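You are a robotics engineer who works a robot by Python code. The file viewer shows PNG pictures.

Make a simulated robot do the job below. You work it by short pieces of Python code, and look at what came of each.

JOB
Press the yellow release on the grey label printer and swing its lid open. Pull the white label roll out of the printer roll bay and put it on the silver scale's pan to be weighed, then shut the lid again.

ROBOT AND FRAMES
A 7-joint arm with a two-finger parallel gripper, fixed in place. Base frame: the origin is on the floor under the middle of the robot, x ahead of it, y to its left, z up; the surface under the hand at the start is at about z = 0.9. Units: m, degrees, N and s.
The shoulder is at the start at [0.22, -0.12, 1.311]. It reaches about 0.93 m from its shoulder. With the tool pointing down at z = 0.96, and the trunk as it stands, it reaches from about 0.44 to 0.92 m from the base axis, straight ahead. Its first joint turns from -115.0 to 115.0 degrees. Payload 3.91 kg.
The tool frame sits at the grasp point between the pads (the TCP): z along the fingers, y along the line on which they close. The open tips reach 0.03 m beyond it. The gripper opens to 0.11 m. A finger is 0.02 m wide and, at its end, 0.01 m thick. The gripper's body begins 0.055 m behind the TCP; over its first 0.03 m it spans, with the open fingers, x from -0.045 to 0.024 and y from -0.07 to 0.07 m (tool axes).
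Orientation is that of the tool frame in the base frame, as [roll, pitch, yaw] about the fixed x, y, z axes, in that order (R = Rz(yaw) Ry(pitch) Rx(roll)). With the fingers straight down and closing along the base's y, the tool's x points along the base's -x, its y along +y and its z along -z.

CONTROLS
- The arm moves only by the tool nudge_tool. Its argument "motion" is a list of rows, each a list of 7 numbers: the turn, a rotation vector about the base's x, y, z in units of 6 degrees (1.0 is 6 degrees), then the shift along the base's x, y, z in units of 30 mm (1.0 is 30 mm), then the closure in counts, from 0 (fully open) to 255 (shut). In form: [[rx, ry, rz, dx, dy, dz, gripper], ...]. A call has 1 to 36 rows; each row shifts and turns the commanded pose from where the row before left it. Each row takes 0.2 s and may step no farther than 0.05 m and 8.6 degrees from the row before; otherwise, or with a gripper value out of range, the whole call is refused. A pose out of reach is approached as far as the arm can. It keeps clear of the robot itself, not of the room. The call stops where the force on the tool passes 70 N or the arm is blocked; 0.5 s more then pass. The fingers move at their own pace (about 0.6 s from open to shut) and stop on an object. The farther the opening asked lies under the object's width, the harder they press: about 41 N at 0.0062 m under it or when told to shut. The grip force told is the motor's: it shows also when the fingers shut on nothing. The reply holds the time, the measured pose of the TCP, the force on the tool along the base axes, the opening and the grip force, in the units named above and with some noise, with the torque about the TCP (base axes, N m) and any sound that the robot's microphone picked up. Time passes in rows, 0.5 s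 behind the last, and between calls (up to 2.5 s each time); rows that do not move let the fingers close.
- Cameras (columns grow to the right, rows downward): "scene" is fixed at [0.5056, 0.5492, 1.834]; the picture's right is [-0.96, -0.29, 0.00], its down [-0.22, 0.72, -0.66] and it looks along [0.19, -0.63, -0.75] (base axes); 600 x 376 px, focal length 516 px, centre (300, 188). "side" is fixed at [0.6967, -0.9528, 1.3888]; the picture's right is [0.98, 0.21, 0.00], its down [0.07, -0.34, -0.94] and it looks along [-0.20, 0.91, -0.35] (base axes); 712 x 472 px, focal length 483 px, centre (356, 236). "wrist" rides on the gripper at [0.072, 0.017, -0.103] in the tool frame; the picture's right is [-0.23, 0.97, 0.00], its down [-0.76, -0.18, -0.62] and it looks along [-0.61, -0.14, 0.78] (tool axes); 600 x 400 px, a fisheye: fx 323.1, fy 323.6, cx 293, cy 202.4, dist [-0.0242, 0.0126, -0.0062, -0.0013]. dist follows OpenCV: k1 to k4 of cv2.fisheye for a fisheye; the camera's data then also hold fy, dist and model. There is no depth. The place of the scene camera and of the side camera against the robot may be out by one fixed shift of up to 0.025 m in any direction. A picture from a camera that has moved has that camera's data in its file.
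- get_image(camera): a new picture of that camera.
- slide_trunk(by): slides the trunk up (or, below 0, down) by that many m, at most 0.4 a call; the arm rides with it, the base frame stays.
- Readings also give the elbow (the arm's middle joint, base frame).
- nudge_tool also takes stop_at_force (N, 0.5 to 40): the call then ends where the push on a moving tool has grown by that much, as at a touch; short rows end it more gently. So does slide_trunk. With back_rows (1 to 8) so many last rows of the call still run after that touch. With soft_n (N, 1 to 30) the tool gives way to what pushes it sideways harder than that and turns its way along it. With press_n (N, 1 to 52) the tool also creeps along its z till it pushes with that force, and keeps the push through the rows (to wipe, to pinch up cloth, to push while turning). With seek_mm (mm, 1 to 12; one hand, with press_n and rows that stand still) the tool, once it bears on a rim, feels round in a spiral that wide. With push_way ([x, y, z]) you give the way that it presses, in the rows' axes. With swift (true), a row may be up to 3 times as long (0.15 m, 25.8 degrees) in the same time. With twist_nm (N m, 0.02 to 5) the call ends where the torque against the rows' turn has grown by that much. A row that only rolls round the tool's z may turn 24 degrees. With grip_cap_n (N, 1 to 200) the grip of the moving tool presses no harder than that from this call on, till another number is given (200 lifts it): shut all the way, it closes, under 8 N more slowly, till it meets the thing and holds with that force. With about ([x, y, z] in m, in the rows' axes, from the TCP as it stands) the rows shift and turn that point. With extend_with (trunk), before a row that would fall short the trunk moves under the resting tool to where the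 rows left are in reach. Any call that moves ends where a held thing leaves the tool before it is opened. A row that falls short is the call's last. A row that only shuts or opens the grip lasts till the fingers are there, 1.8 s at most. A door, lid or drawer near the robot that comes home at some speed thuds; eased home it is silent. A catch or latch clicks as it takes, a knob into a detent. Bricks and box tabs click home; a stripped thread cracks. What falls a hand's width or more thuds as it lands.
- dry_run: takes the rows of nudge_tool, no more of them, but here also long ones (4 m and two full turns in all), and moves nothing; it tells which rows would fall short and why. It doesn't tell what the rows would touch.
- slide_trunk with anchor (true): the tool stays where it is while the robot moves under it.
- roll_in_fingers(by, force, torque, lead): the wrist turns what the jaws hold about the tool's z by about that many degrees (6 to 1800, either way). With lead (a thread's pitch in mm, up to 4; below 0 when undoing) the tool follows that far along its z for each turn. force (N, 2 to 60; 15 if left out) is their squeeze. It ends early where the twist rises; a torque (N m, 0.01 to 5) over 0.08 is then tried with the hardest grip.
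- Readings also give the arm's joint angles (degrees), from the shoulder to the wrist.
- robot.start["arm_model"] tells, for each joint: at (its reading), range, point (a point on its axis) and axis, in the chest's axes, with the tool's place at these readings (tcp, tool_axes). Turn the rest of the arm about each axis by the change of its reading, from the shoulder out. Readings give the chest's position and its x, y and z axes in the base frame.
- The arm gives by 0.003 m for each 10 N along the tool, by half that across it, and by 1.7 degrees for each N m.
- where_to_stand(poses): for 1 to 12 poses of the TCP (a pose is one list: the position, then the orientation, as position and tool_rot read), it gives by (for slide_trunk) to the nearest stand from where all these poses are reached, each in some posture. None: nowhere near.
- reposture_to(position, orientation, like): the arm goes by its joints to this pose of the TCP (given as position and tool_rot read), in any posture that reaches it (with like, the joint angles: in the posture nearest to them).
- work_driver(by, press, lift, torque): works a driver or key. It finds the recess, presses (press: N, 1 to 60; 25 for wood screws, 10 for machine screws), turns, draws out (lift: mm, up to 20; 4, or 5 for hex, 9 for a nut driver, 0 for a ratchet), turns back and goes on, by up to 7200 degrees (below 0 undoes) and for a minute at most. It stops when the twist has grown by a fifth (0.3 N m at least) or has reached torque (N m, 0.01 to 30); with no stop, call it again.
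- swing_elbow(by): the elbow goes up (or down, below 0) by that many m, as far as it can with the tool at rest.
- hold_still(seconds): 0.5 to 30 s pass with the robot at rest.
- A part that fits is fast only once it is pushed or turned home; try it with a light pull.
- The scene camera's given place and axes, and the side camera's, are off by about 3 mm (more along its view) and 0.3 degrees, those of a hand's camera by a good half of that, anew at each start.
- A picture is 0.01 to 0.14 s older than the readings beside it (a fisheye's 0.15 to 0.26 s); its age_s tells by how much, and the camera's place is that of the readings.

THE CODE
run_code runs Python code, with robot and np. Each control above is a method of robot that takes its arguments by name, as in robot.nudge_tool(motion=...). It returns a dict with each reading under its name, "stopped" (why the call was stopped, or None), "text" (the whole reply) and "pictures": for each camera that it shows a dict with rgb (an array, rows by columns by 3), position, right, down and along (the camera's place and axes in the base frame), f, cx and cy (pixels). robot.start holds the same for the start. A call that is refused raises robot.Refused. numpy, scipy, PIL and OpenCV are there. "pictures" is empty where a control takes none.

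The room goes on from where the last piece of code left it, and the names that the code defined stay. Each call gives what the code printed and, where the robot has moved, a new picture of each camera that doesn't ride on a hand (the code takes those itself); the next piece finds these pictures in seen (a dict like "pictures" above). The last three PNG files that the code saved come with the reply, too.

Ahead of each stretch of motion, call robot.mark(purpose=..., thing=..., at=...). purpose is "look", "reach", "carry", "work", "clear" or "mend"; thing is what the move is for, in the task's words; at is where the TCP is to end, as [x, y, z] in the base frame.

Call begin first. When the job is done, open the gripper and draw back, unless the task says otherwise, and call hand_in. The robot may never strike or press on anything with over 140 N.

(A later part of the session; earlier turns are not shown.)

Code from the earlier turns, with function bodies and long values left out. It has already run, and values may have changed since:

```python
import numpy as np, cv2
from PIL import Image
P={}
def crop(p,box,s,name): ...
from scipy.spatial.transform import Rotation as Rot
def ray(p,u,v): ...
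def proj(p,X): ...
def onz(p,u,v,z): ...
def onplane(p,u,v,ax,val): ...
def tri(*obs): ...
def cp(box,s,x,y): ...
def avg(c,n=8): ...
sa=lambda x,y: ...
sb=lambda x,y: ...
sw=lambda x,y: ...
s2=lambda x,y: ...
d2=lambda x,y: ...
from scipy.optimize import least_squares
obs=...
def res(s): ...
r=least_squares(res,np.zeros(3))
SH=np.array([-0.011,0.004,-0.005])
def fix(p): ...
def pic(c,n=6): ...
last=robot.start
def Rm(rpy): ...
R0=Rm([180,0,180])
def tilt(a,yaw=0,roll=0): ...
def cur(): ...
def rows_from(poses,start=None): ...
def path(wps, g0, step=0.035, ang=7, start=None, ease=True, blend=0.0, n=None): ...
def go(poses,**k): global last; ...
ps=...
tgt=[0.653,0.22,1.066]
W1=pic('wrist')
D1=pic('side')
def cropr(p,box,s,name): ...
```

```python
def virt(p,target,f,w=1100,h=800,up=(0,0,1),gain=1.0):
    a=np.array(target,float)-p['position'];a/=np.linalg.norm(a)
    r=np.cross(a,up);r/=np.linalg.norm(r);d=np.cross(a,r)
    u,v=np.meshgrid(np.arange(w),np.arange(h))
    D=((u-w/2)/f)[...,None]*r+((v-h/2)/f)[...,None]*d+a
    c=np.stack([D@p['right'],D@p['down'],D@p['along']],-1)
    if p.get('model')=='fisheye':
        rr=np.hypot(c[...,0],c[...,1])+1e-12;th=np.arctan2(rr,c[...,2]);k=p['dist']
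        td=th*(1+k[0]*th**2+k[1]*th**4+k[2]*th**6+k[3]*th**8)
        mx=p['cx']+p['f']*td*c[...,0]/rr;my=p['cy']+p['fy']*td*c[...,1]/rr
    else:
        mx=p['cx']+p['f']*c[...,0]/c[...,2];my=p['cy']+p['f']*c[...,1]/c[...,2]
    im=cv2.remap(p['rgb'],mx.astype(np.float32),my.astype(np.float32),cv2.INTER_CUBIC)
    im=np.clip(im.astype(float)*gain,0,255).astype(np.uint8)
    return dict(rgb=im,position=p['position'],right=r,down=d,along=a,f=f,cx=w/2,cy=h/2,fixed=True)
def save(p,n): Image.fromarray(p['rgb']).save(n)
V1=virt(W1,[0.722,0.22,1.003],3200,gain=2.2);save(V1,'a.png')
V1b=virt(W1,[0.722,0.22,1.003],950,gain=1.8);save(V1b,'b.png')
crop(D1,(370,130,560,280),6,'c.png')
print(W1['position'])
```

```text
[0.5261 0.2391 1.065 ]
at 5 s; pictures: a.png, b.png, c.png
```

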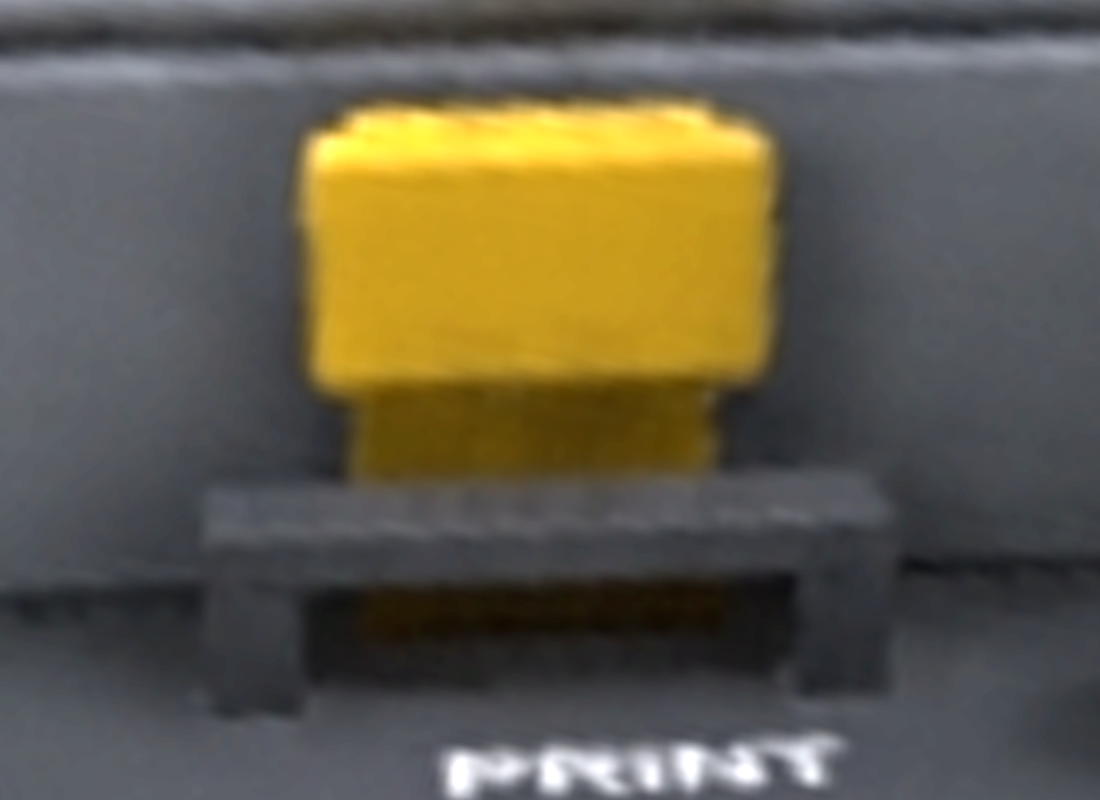

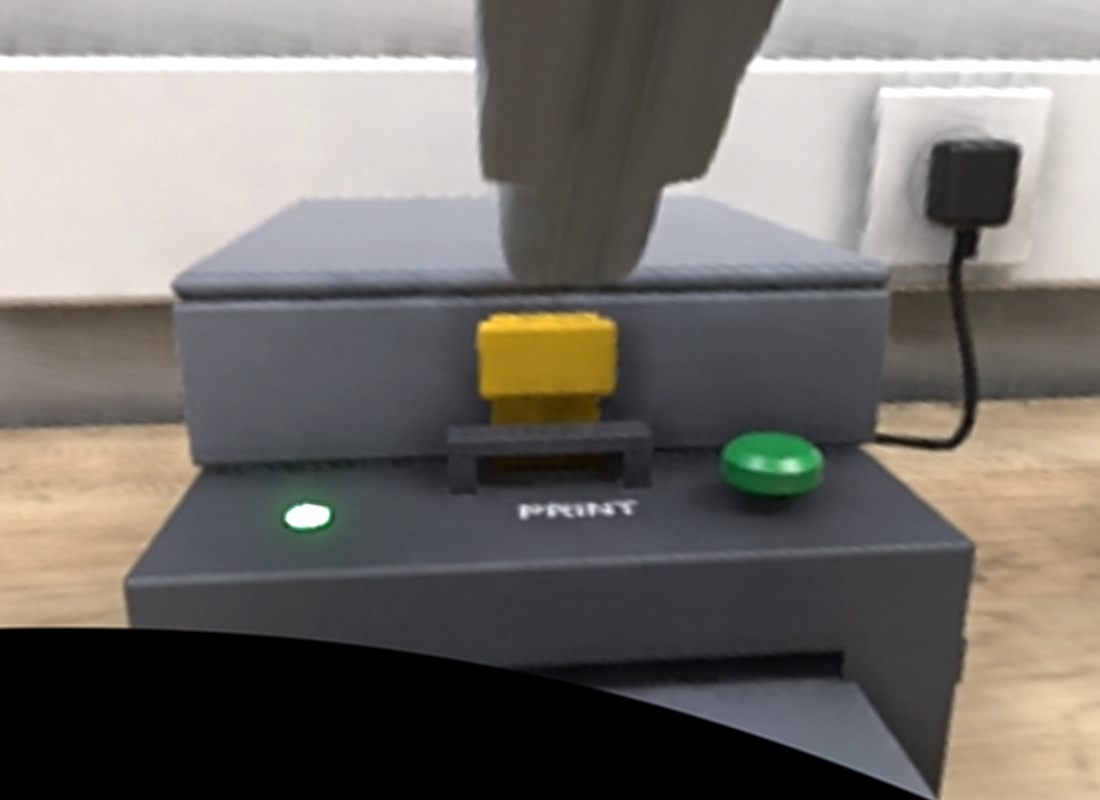

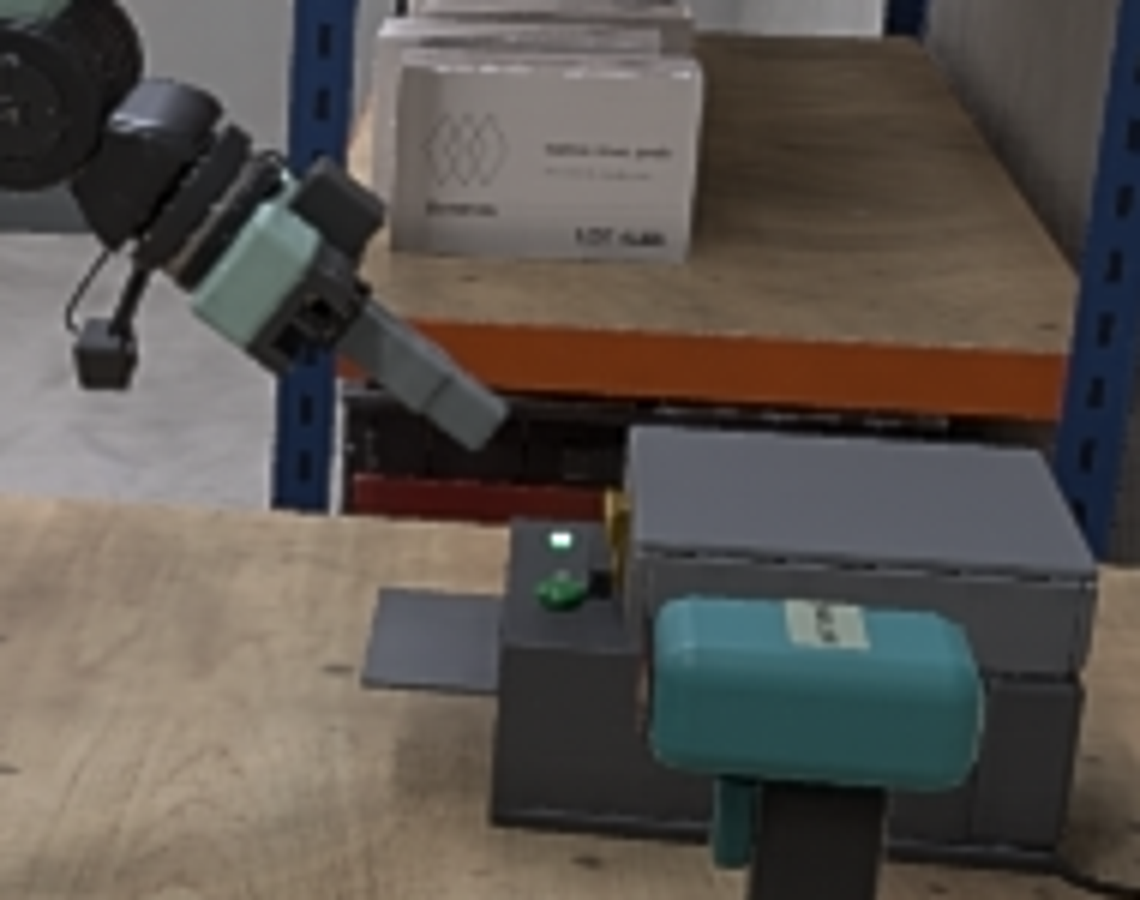

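```python
sa=lambda x,y:(P['scene'],*cp((90,246),5,x,y))
sb=lambda x,y:(P['side'],*cp((415,180),7,x,y))
print('lid FR',tri(sa(746,225),sb(428,290),(V1b,889,270)))
print('lid FL',tri(sa(557,650),sb(421,148),(V1b,174,280)))
print('lid BL',tri(sa(90,497),sb(897,177),(V1b,303,200)))
print('lid BR',tri(sa(318,103),sb(965,322),(V1b,708,197)))
print('led',tri(sa(692,638),sb(339,277),(V1b,307,515)))
print('body FR',tri(sa(882,322),sb(272,402),(V1b,974,544)))
for x in (0.719,0.722):
  print('pad',[onplane(V1,u,v,0,x) for u,v in [(306,160),(776,150),(312,393),(770,380)]])
print('bridge',[onplane(V1,u,v,0,0.714) for u,v in [(205,535),(895,515),(210,716),(888,692)]])
print('lid bot',[onplane(V1b,u,v,0,0.731) for u,v in [(192,465),(875,442)]])
p,R=cur()
for x in(-0.01,0.01):
    X=p+R.apply([x,-0.008,0.03]);print(X,(proj(D1,X)+0.5-np.array([370,130]))*6)
print([onplane(D1,*cp((370,130),6,u,v),1,0.213) for u,v in [(511,408),(477,451)]])
for y in (-0.008,0.008): print(proj(V1b,p+R.apply([0.01,y,0.03])))
```

```text
lid FR (array([0.7326, 0.1409, 1.0272]), array([0.0019, 0.0028, 0.0012]))
lid FL (array([0.7322, 0.2993, 1.029 ]), array([0.0026, 0.0026, 0.0004]))
lid BL (array([0.8992, 0.2975, 1.0292]), array([0.0018, 0.0018, 0.0009]))
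lid BR (array([0.8994, 0.1403, 1.0283]), array([0.0023, 0.0025, 0.0005]))
led (array([0.7049, 0.2699, 0.9861]), array([0.002 , 0.0016, 0.0008]))
body FR (array([0.6846, 0.1406, 0.9828]), array([0.0016, 0.0018, 0.0004]))
pad [array([0.719 , 0.2354, 1.0199]), array([0.719 , 0.2061, 1.0199]), array([0.719 , 0.2354, 1.0049]), array([0.719 , 0.2062, 1.0049])]
pad [array([0.722 , 0.2353, 1.0192]), array([0.722 , 0.2056, 1.0192]), array([0.722 , 0.2353, 1.0039]), array([0.722 , 0.2057, 1.0039])]
bridge [array([0.714 , 0.2423, 0.9974]), array([0.714 , 0.1988, 0.9972]), array([0.714 , 0.2423, 0.9853]), array([0.714 , 0.1989, 0.9851])]
lid bot [array([0.731 , 0.2995, 0.9874]), array([0.731 , 0.1411, 0.9872])]
[0.6814 0.2133 1.0569] [517.7017 411.1225]
[0.6699 0.2134 1.0406] [486.2279 447.9432]
[array([0.6787, 0.213 , 1.0581]), array([0.6663, 0.213 , 1.0391])]
[625.7537 267.1864]
[521.99   268.8585]
at 5 s; pictures: none, as the robot has not moved
```

```python
tgt=[0.688,0.2205,1.0276]
robot.mark(purpose='reach',thing='yellow release on the grey label printer',at=tgt)
go(path([(tgt,tilt(45),255)],255,step=0.018))
tgt=[0.7015,0.2205,1.0276]
robot.mark(purpose='work',thing='yellow release on the grey label printer',at=tgt)
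go(path([(tgt,tilt(45),255)],255,step=0.002,ease=False),stop_at_force=10)
W2=pic('wrist');D2=pic('side')
V2=virt(W2,[0.722,0.22,1.003],1000,gain=2);save(V2,'a.png')
crop(D2,(420,170,560,280),8,'b.png')
```

```text
time_s: 6.4
position: [0.6905, 0.2201, 1.0269]
tool_rot: [-179.8, 45.0, -180.0]
ft_force: [0.5, -0.3, 0.3]
moment: [-0.04, 0.0, 0.0]
width: 0.0
finger_force: 31.4
joint angles: [-45.2, 56.7, 1.4, 107.3, -118.0, 36.6, 158.8]
elbow: [0.4604, 0.1221, 1.4896]
joints allow a turn about the tool's z of: [80.0, -360.0]
trunk travel left (down, up): [-0.886, 0.104]
chest position: [0.2215, 0.0007, 1.309]
chest axes: [[1.0, 0.0, -0.001], [0.0, 1.0, -0.0001], [0.001, 0.0001, 1.0]]
time_s: 7.9
position: [0.7006, 0.2194, 1.0277]
tool_rot: [-179.8, 45.0, -179.9]
ft_force: [-2.1, -0.6, 0.4]
moment: [0.01, -0.01, -0.03]
width: 0.0
finger_force: 32.4
joint angles: [-44.6, 57.1, 1.2, 105.8, -117.8, 35.6, 157.6]
elbow: [0.4607, 0.1212, 1.4818]
joints allow a turn about the tool's z of: [80.0, -360.0]
trunk travel left (down, up): [-0.886, 0.104]
chest position: [0.2214, 0.0007, 1.309]
chest axes: [[1.0, 0.0, -0.0009], [0.0, 1.0, -0.0001], [0.0009, 0.0001, 1.0]]
at 8 s; pictures: scene, side, a.png, b.png
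```

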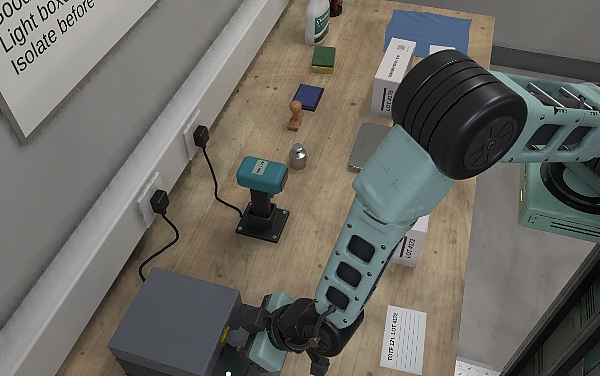

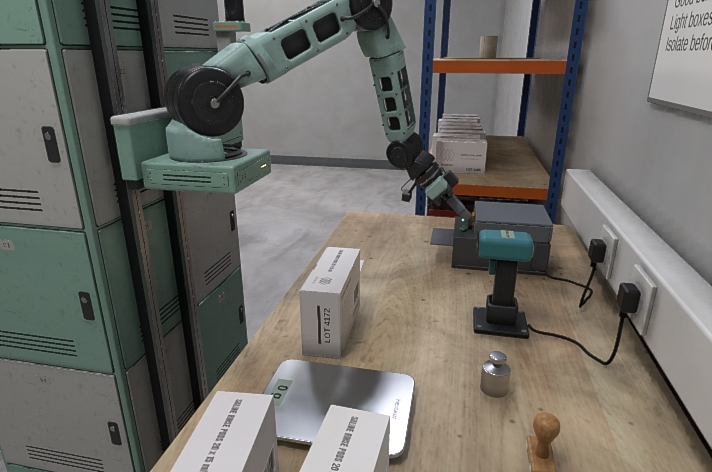

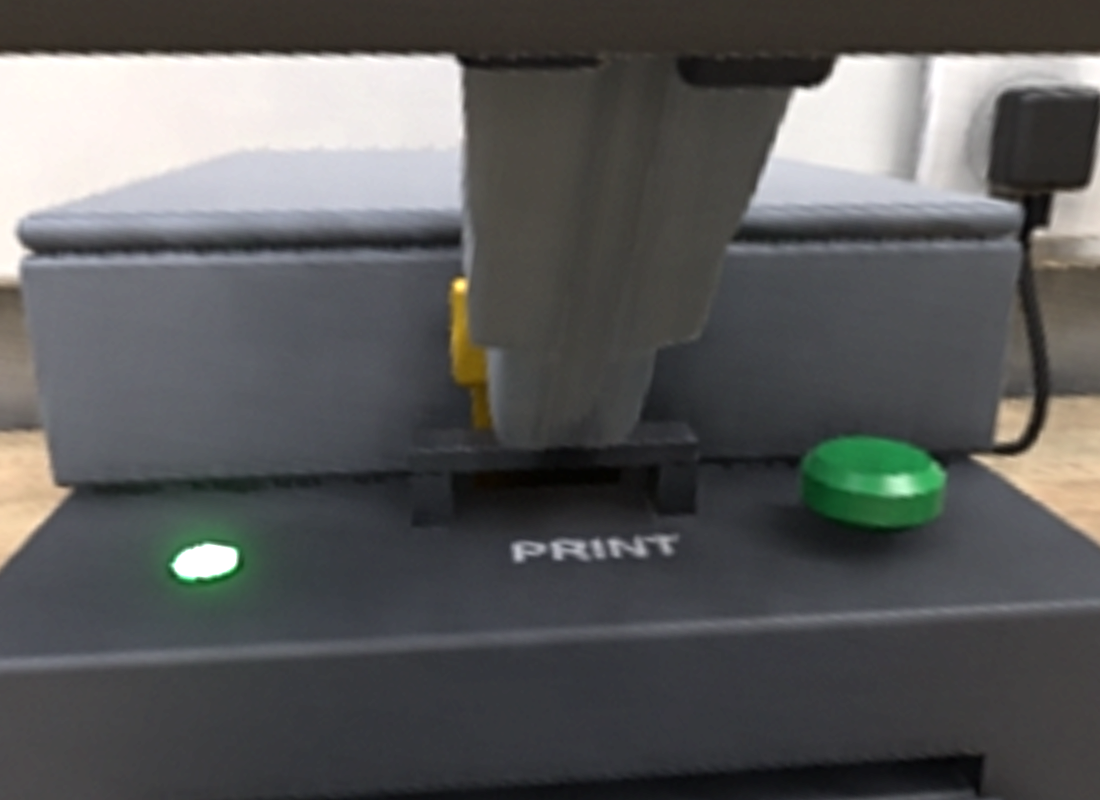

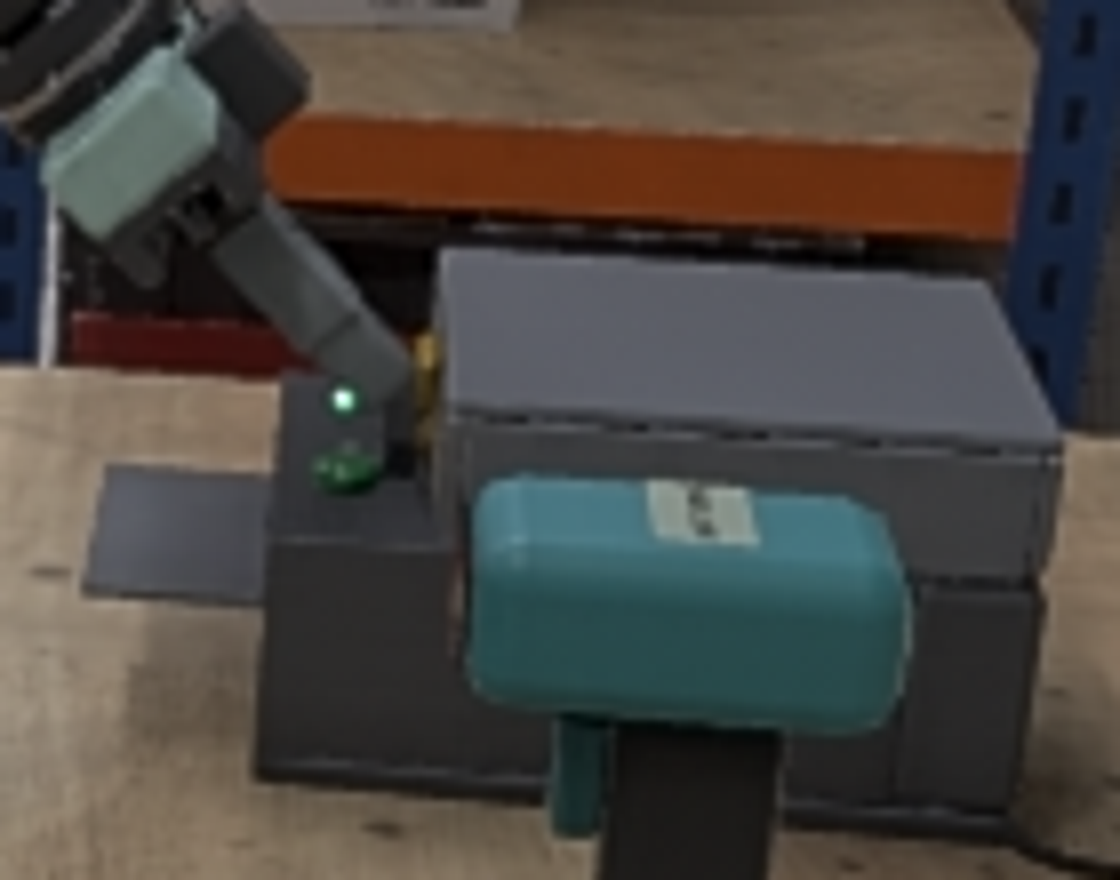

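```python
def rel(L,g=255,**k):
    global last
    last=robot.nudge_tool(motion=[[0,0,0,*[float(x)/0.03 for x in d],g] for d in L],**k);print(last['text']);return last
robot.mark(purpose='work',thing='yellow release on the grey label printer',at=[0.7065,0.22,1.0277])
rel([[0.0015,0,0]]*4,stop_at_force=6)
W2=pic('wrist');D2=pic('side')
V2=virt(W2,[0.722,0.22,1.003],1000,gain=2);save(V2,'a.png')
crop(D2,(420,170,560,280),8,'b.png')
```

```text
time_s: 8.9
position: [0.7043, 0.219, 1.0264]
tool_rot: [-179.7, 44.9, -179.8]
ft_force: [-7.1, -0.5, 0.5]
moment: [-0.01, 0.09, -0.01]
width: 0.0
finger_force: 32.1
joint angles: [-44.3, 57.2, 1.1, 105.3, -117.6, 35.1, 157.0]
elbow: [0.4608, 0.1175, 1.4862]
joints allow a turn about the tool's z of: [80.0, -360.0]
trunk travel left (down, up): [-0.886, 0.104]
chest position: [0.2211, 0.0007, 1.3091]
chest axes: [[1.0, 0.0, -0.0007], [0.0, 1.0, -0.0001], [0.0007, 0.0001, 1.0]]
at 9 s; pictures: scene, side, a.png, b.png
```

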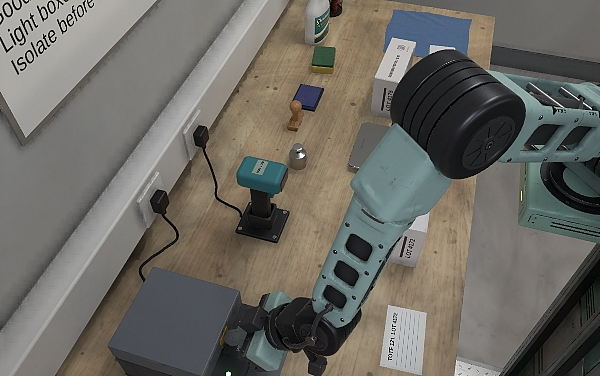

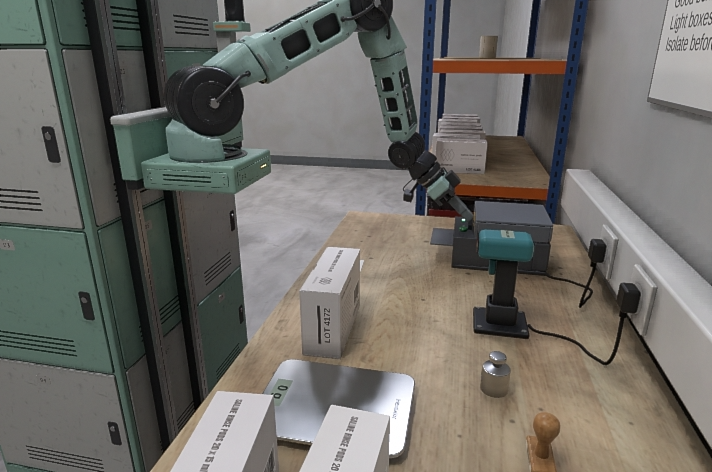

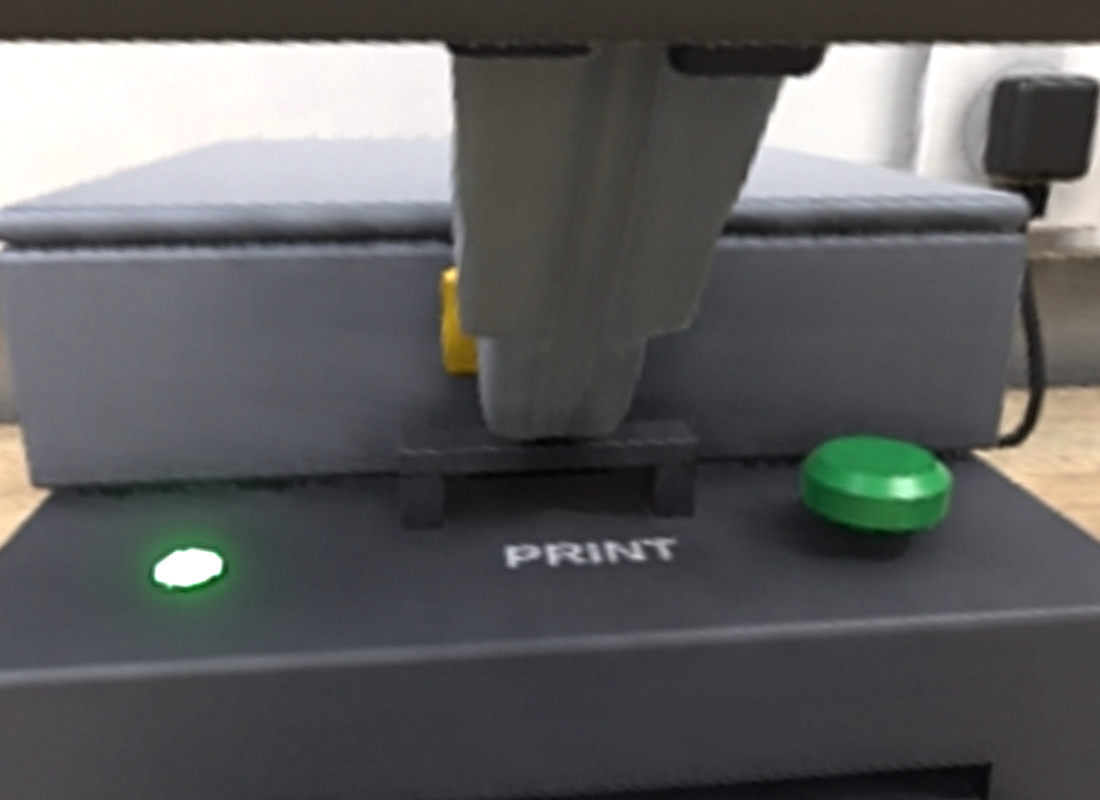

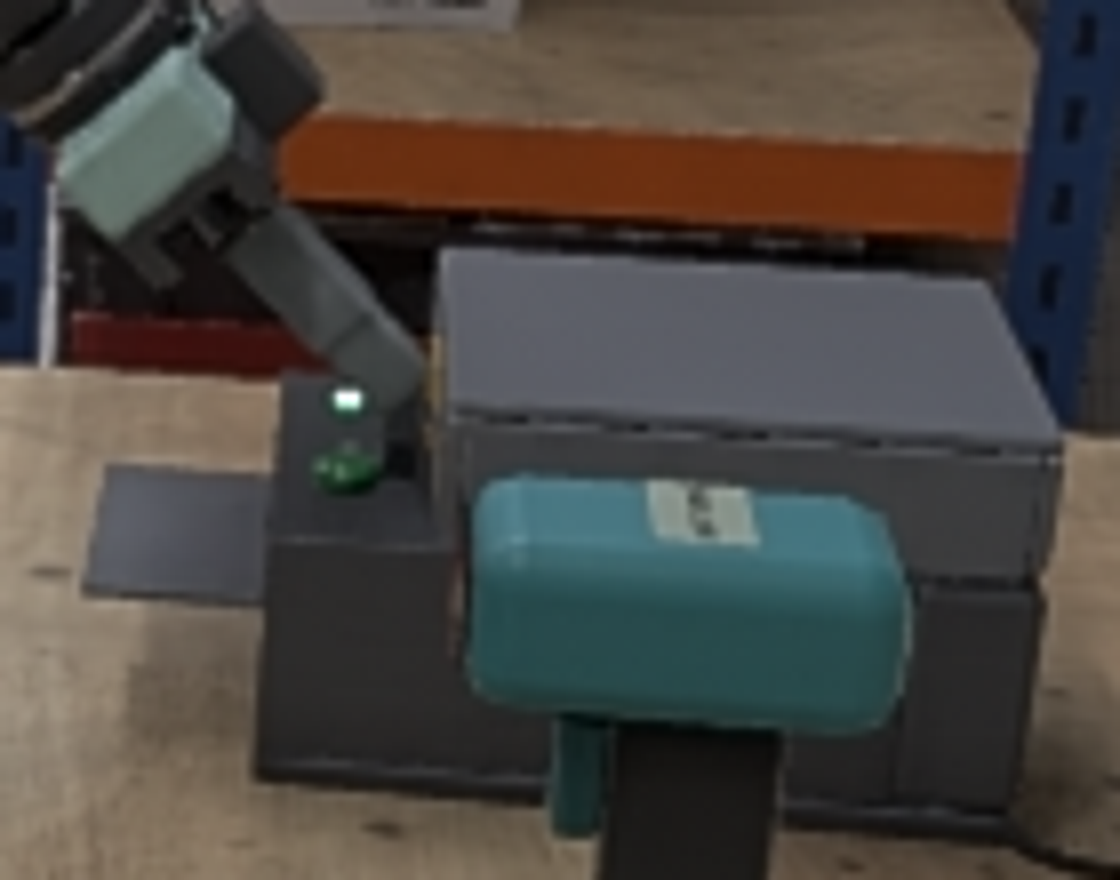

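```python
H=np.array([0.899,0.22,0.986])
def arc(v,th): return H+Rot.from_euler('y',th,degrees=True).apply(v)
v0=np.array([0.729,0.22,1.012])-H
ths=[0,1,2.5,4,5.5,7,8.5,10,11.5,13,14.5,16]
pts=[arc(v0,t) for t in ths]
print(pts[-1]-pts[0])
robot.mark(purpose='work',thing='lid of the grey label printer',at=list(map(float,cur()[0]+pts[-1]-pts[0])))
rel(np.diff(pts,axis=0),stop_at_force=8)
W2=pic('wrist');D2=pic('side');S2=pic('scene')
V2=virt(W2,[0.74,0.22,1.02],800,gain=2);save(V2,'a.png')
crop(D2,(420,160,560,280),8,'b.png')
```

```text
[0.0138 0.     0.0459]
time_s: 11.6
position: [0.7182, 0.2207, 1.0738]
tool_rot: [-179.7, 44.9, -179.8]
ft_force: [-5.1, 0.6, 0.9]
moment: [-0.01, 0.05, -0.03]
width: 0.0
finger_force: 32.2
joint angles: [-44.7, 51.7, -1.0, 105.5, -111.5, 31.3, 149.5]
elbow: [0.4496, 0.1091, 1.516]
joints allow a turn about the tool's z of: [80.0, -360.0]
trunk travel left (down, up): [-0.886, 0.104]
chest position: [0.221, 0.0007, 1.3092]
chest axes: [[1.0, 0.0, -0.0006], [0.0, 1.0, 0.0], [0.0006, 0.0, 1.0]]
at 12 s; pictures: scene, side, a.png, b.png
```

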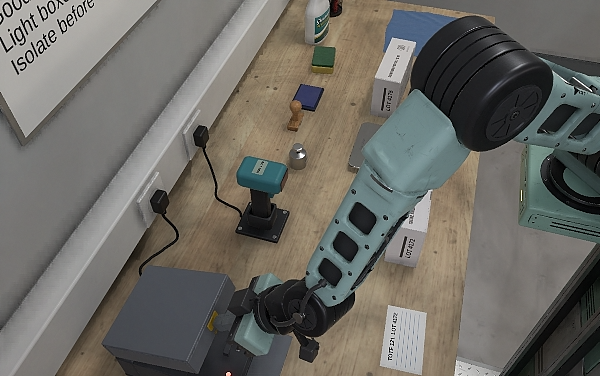

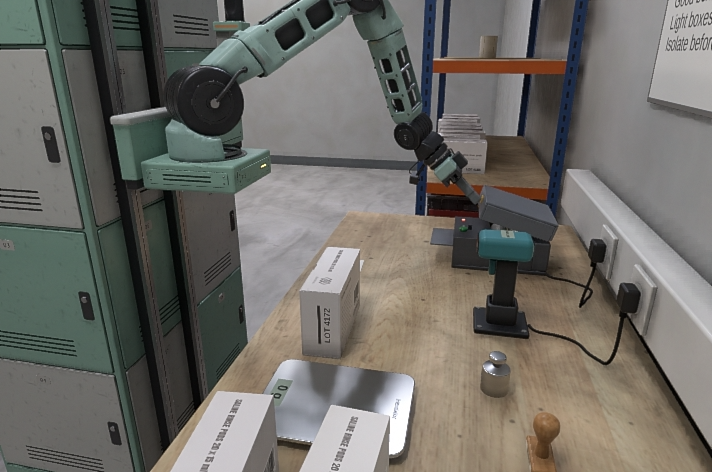

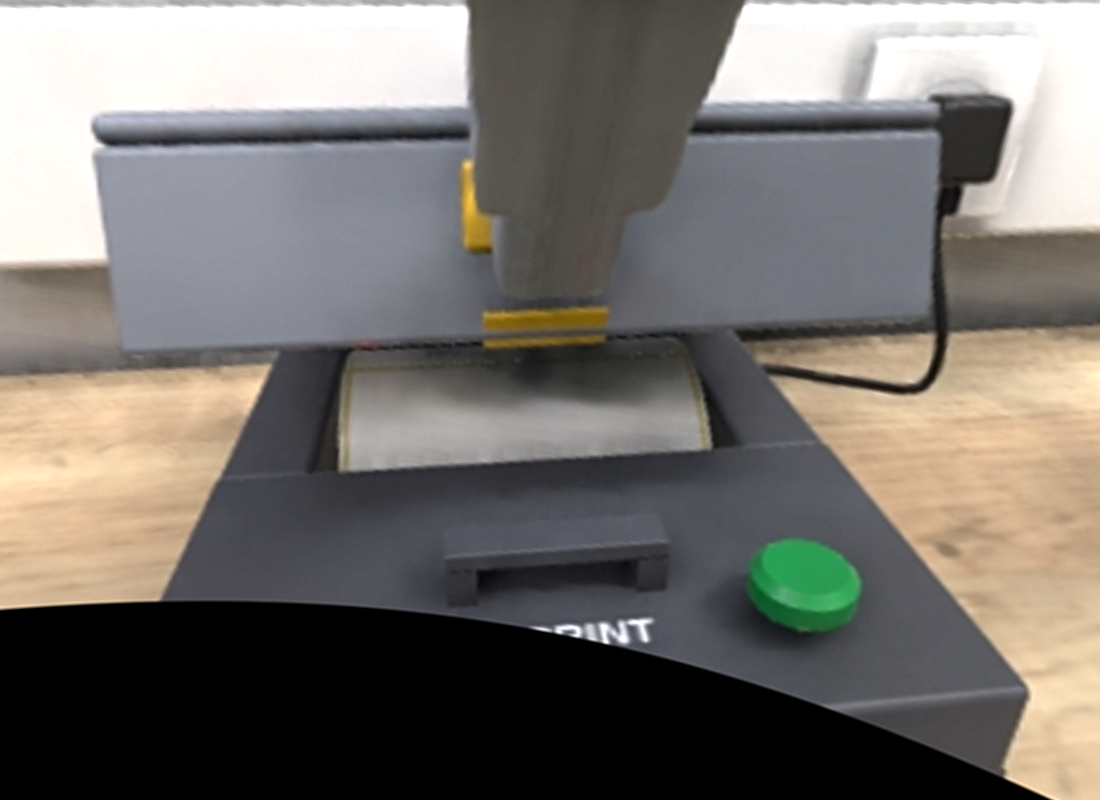

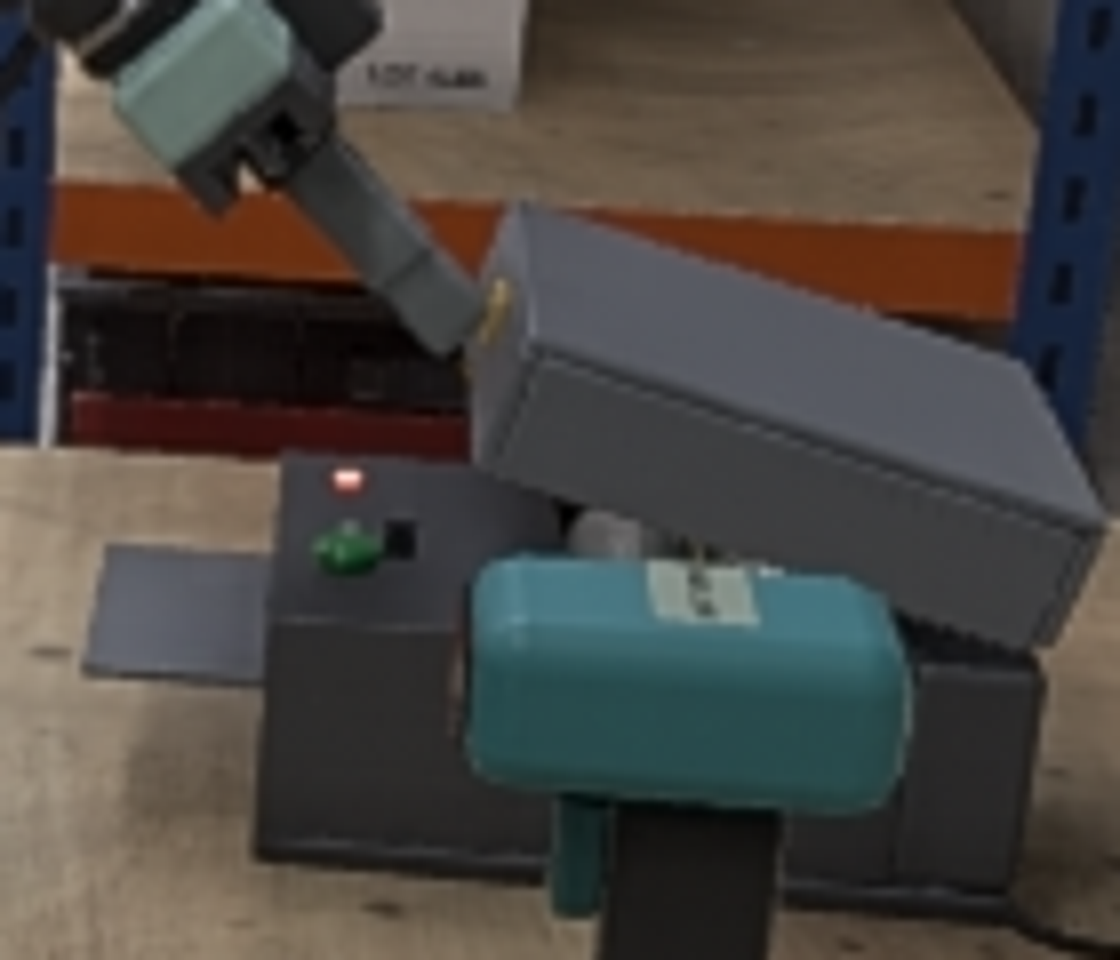

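```python
c2=lambda x,y:(D2,*cp((420,160),8,x,y))
c1=lambda x,y:(D2,*cp((420,170),8,x,y))
A=[onplane(*c1(448,410),1,0.1405),onplane(*c1(1063,442),1,0.1405),onplane(*c1(441,248),1,0.2995),onplane(*c1(985,281),1,0.2995)]
B=[onplane(*c2(530,341),1,0.1405),onplane(*c2(1109,524),1,0.1405),onplane(*c2(517,199),1,0.2995),onplane(*c2(1028,358),1,0.2995)]
A=np.array(A);B=np.array(B);print(A,B,sep='\n')
def res(q):
    h=np.array([q[0],0,q[1]]);return (h+Rot.from_euler('y',q[2],degrees=True).apply(A-h)-B)[:,[0,2]].ravel()
r=least_squares(res,[0.9,0.986,16]);print(r.x,r.fun)
print(onplane(*c2(1052,648),1,0.1405),onplane(*c2(476,466),1,0.1405),onplane(*c2(1046,680),1,0.1405))
print('finger',onplane(*c2(484,318),1,0.213),onplane(*c2(443,362),1,0.213))
p,R=cur();print(p+R.apply([-0.01,0,0.03]),p+R.apply([0.01,0,0.03]))
print('lid face',[onplane(V2,u,v,1,y) for u,v,y in [(93,116,0.2995),(122,350,0.2995),(940,102,0.141),(930,316,0.141)]])
print('bay',[onz(V2,u,v,0.985) for u,v in [(222,479),(308,473),(742,448),(824,443)]])
print(robot.hold_still.__doc__)
crop(S2,(90,246,310,376),5,'a.png')
V=virt(W2,[0.745,0.22,1.05],2200,gain=2);save(V,'b.png')
```

```text
[[0.73   0.1405 1.026 ]
 [0.8972 0.1405 1.0286]
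 [0.7296 0.2995 1.0289]
 [0.8977 0.2995 1.0286]]
[[0.7488 0.1405 1.0719]
 [0.9093 0.1405 1.0289]
 [0.7496 0.2995 1.0732]
 [0.9104 0.2995 1.0304]]
[ 0.9072  0.9806 15.3322] [-0.0004 -0.0006  0.001   0.0006 -0.0009  0.001   0.0004 -0.001 ]
[0.8993 0.1405 0.9911] [0.7372 0.1405 1.0338] [0.899  0.1405 0.9813]
finger [0.7389 0.213  1.0574] [0.728  0.213  1.0429]
[0.7465 0.2206 1.0596] [0.7323 0.2206 1.0455]
lid face [array([0.7491, 0.2995, 1.0761]), array([0.7362, 0.2995, 1.037 ]), array([0.7512, 0.141 , 1.0759]), array([0.7384, 0.141 , 1.0357])]
bay [array([0.7733, 0.3001, 0.985 ]), array([0.7736, 0.2788, 0.985 ]), array([0.7728, 0.1638, 0.985 ]), array([0.7728, 0.1406, 0.985 ])]
None
at 12 s; pictures: a.png, b.png
```

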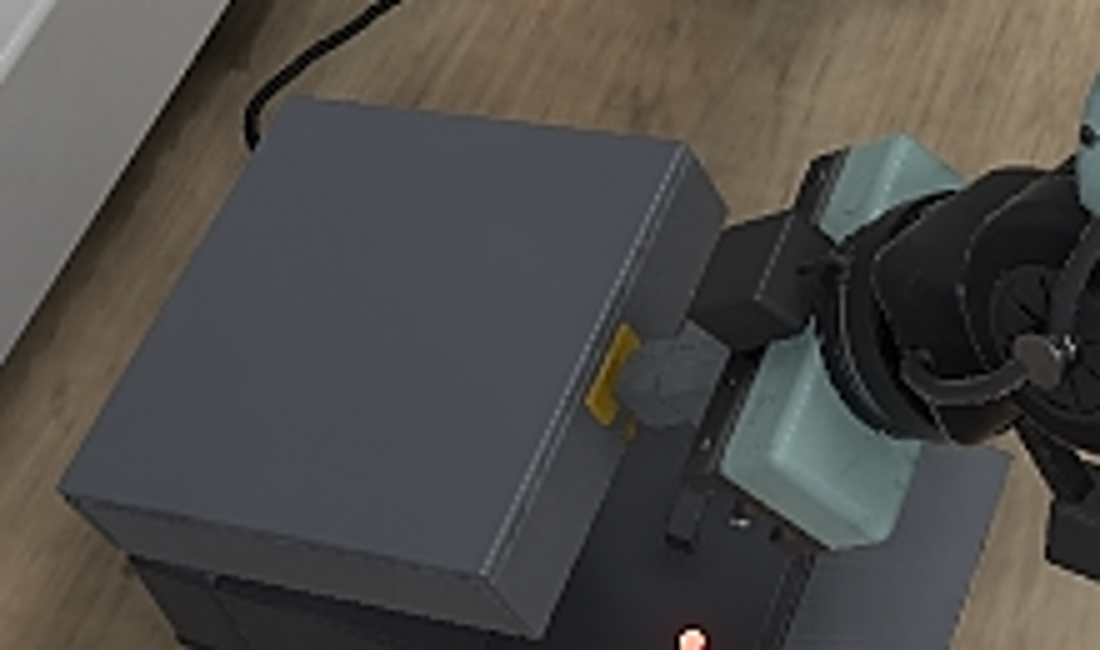

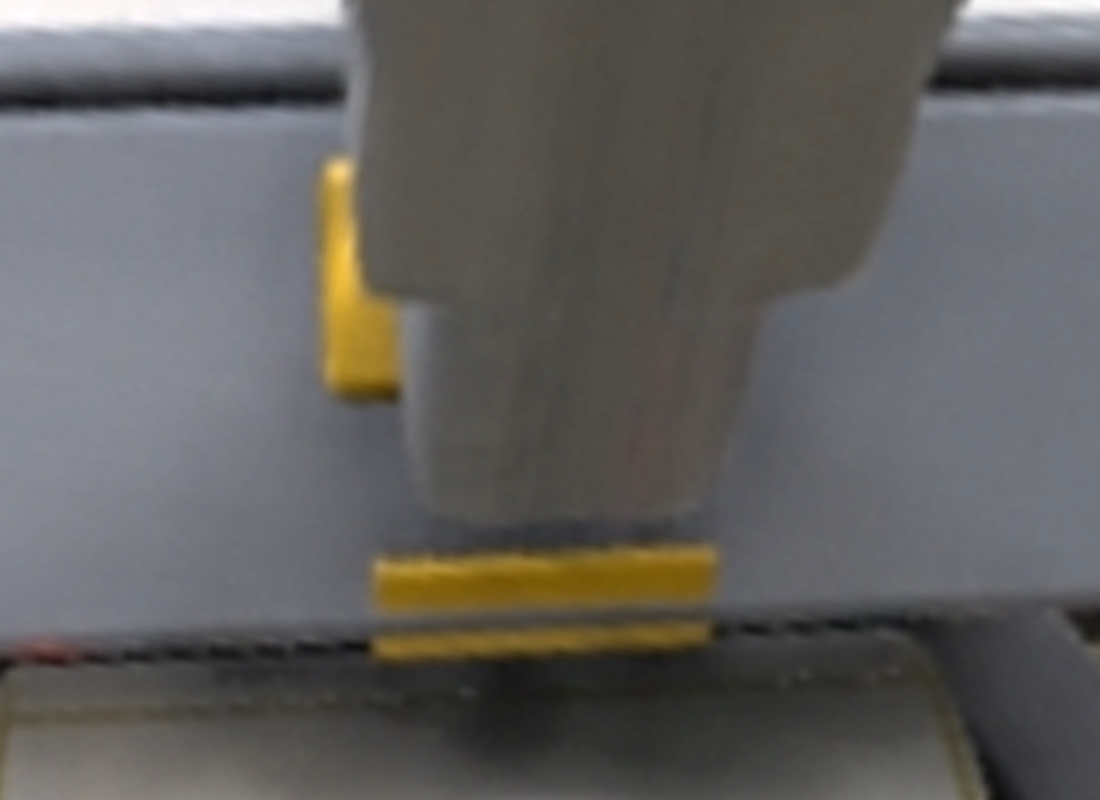

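```python
H=np.array([0.9085,0.22,0.984])
E=np.array([-0.009,0,0.027])
p,R=cur()
vE=Rot.from_euler('y',-15.3,degrees=True).apply(p+R.apply(E)-H);print(vE)
def poseE(th,a): 
    Q=tilt(a);return arc(vE,th)-Q.apply(E),Q,255
for aend in (15,20,25,30):
    ps=[poseE(th,np.interp(th,[15.3,70,105],[45,aend,aend])) for th in (25,35,45,55,65,75,85,95,105)]
    print(aend,ps[-1][0],robot.dry_run(motion=rows_from(ps))['text'])
```

```text
[-0.1793  0.0006  0.0308]
15 [0.969  0.2206 1.173 ] would fall short: row 8, 9 (row 8: the arm is stretched; short by 0.031 m and 0.0 degrees; no clear posture reaches the last pose from here; with extend_with the robot looks for a place from which the rows are in reach)
20 [0.967  0.2206 1.1716] would fall short: row 8, 9 (row 8: the arm is stretched; short by 0.01 m and 0.0 degrees; no clear posture reaches the last pose from here; it does with the tool turned by [20.0, -21.0, 7.0] degrees about the base axes; with extend_with the robot looks for a place from which the rows are in reach)
25 [0.9651 0.2206 1.1699] would fall short: row 9 (row 9: the arm is stretched; short by 0.022 m and 0.0 degrees; no clear posture reaches the last pose from here; it does with the tool turned by [19.0, -21.0, 9.0] degrees about the base axes; with extend_with the robot looks for a place from which the rows are in reach)
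30 [0.9634 0.2206 1.1682] every row is in reach
at 12 s; pictures: scene, side
```

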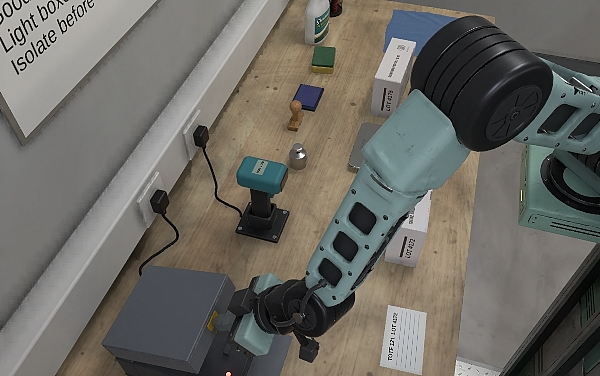

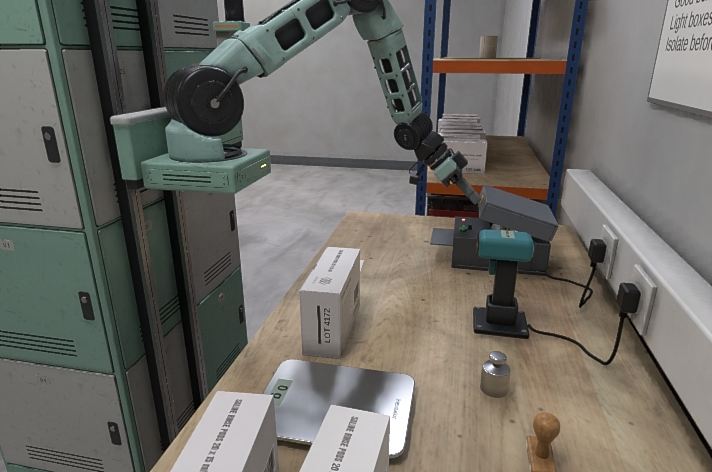

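```python
ths=[16.5,18.5,21.5,25,28.5,32,35.5,39,42.5,46,49.5,53,56,58]
ps=[poseE(th,np.interp(th,[15.3,58],[45,31])) for th in ths]
robot.mark(purpose='work',thing='lid of the grey label printer',at=list(map(float,ps[-1][0])))
print(ps[-1][0])
go(ps,press_n=6,push_way=[0.7,0,-0.714])
W3=pic('wrist');D3=pic('side');S3=pic('scene')
V3=virt(W3,[0.85,0.22,1.10],600,gain=2);save(V3,'a.png')
crop(D3,(440,120,600,280),6,'b.png')
crop(S3,(70,226,310,376),5,'c.png')
```

```text
[0.818  0.2206 1.1709]
time_s: 14.8
position: [0.8171, 0.2194, 1.1724]
tool_rot: [179.3, 31.2, 179.9]
ft_force: [0.1, 0.5, 1.1]
moment: [0.0, -0.02, -0.01]
width: 0.0
finger_force: 32.4
joint angles: [-23.6, 49.4, 17.9, 81.7, -57.1, 35.2, 76.1]
elbow: [0.5004, 0.013, 1.5319]
joints allow a turn about the tool's z of: [180.0, -250.0]
trunk travel left (down, up): [-0.886, 0.104]
chest position: [0.2215, 0.0006, 1.3091]
chest axes: [[1.0, 0.0, -0.001], [0.0, 1.0, 0.0], [0.001, 0.0, 1.0]]
at 15 s; pictures: scene, side, a.png, b.png, c.png
```

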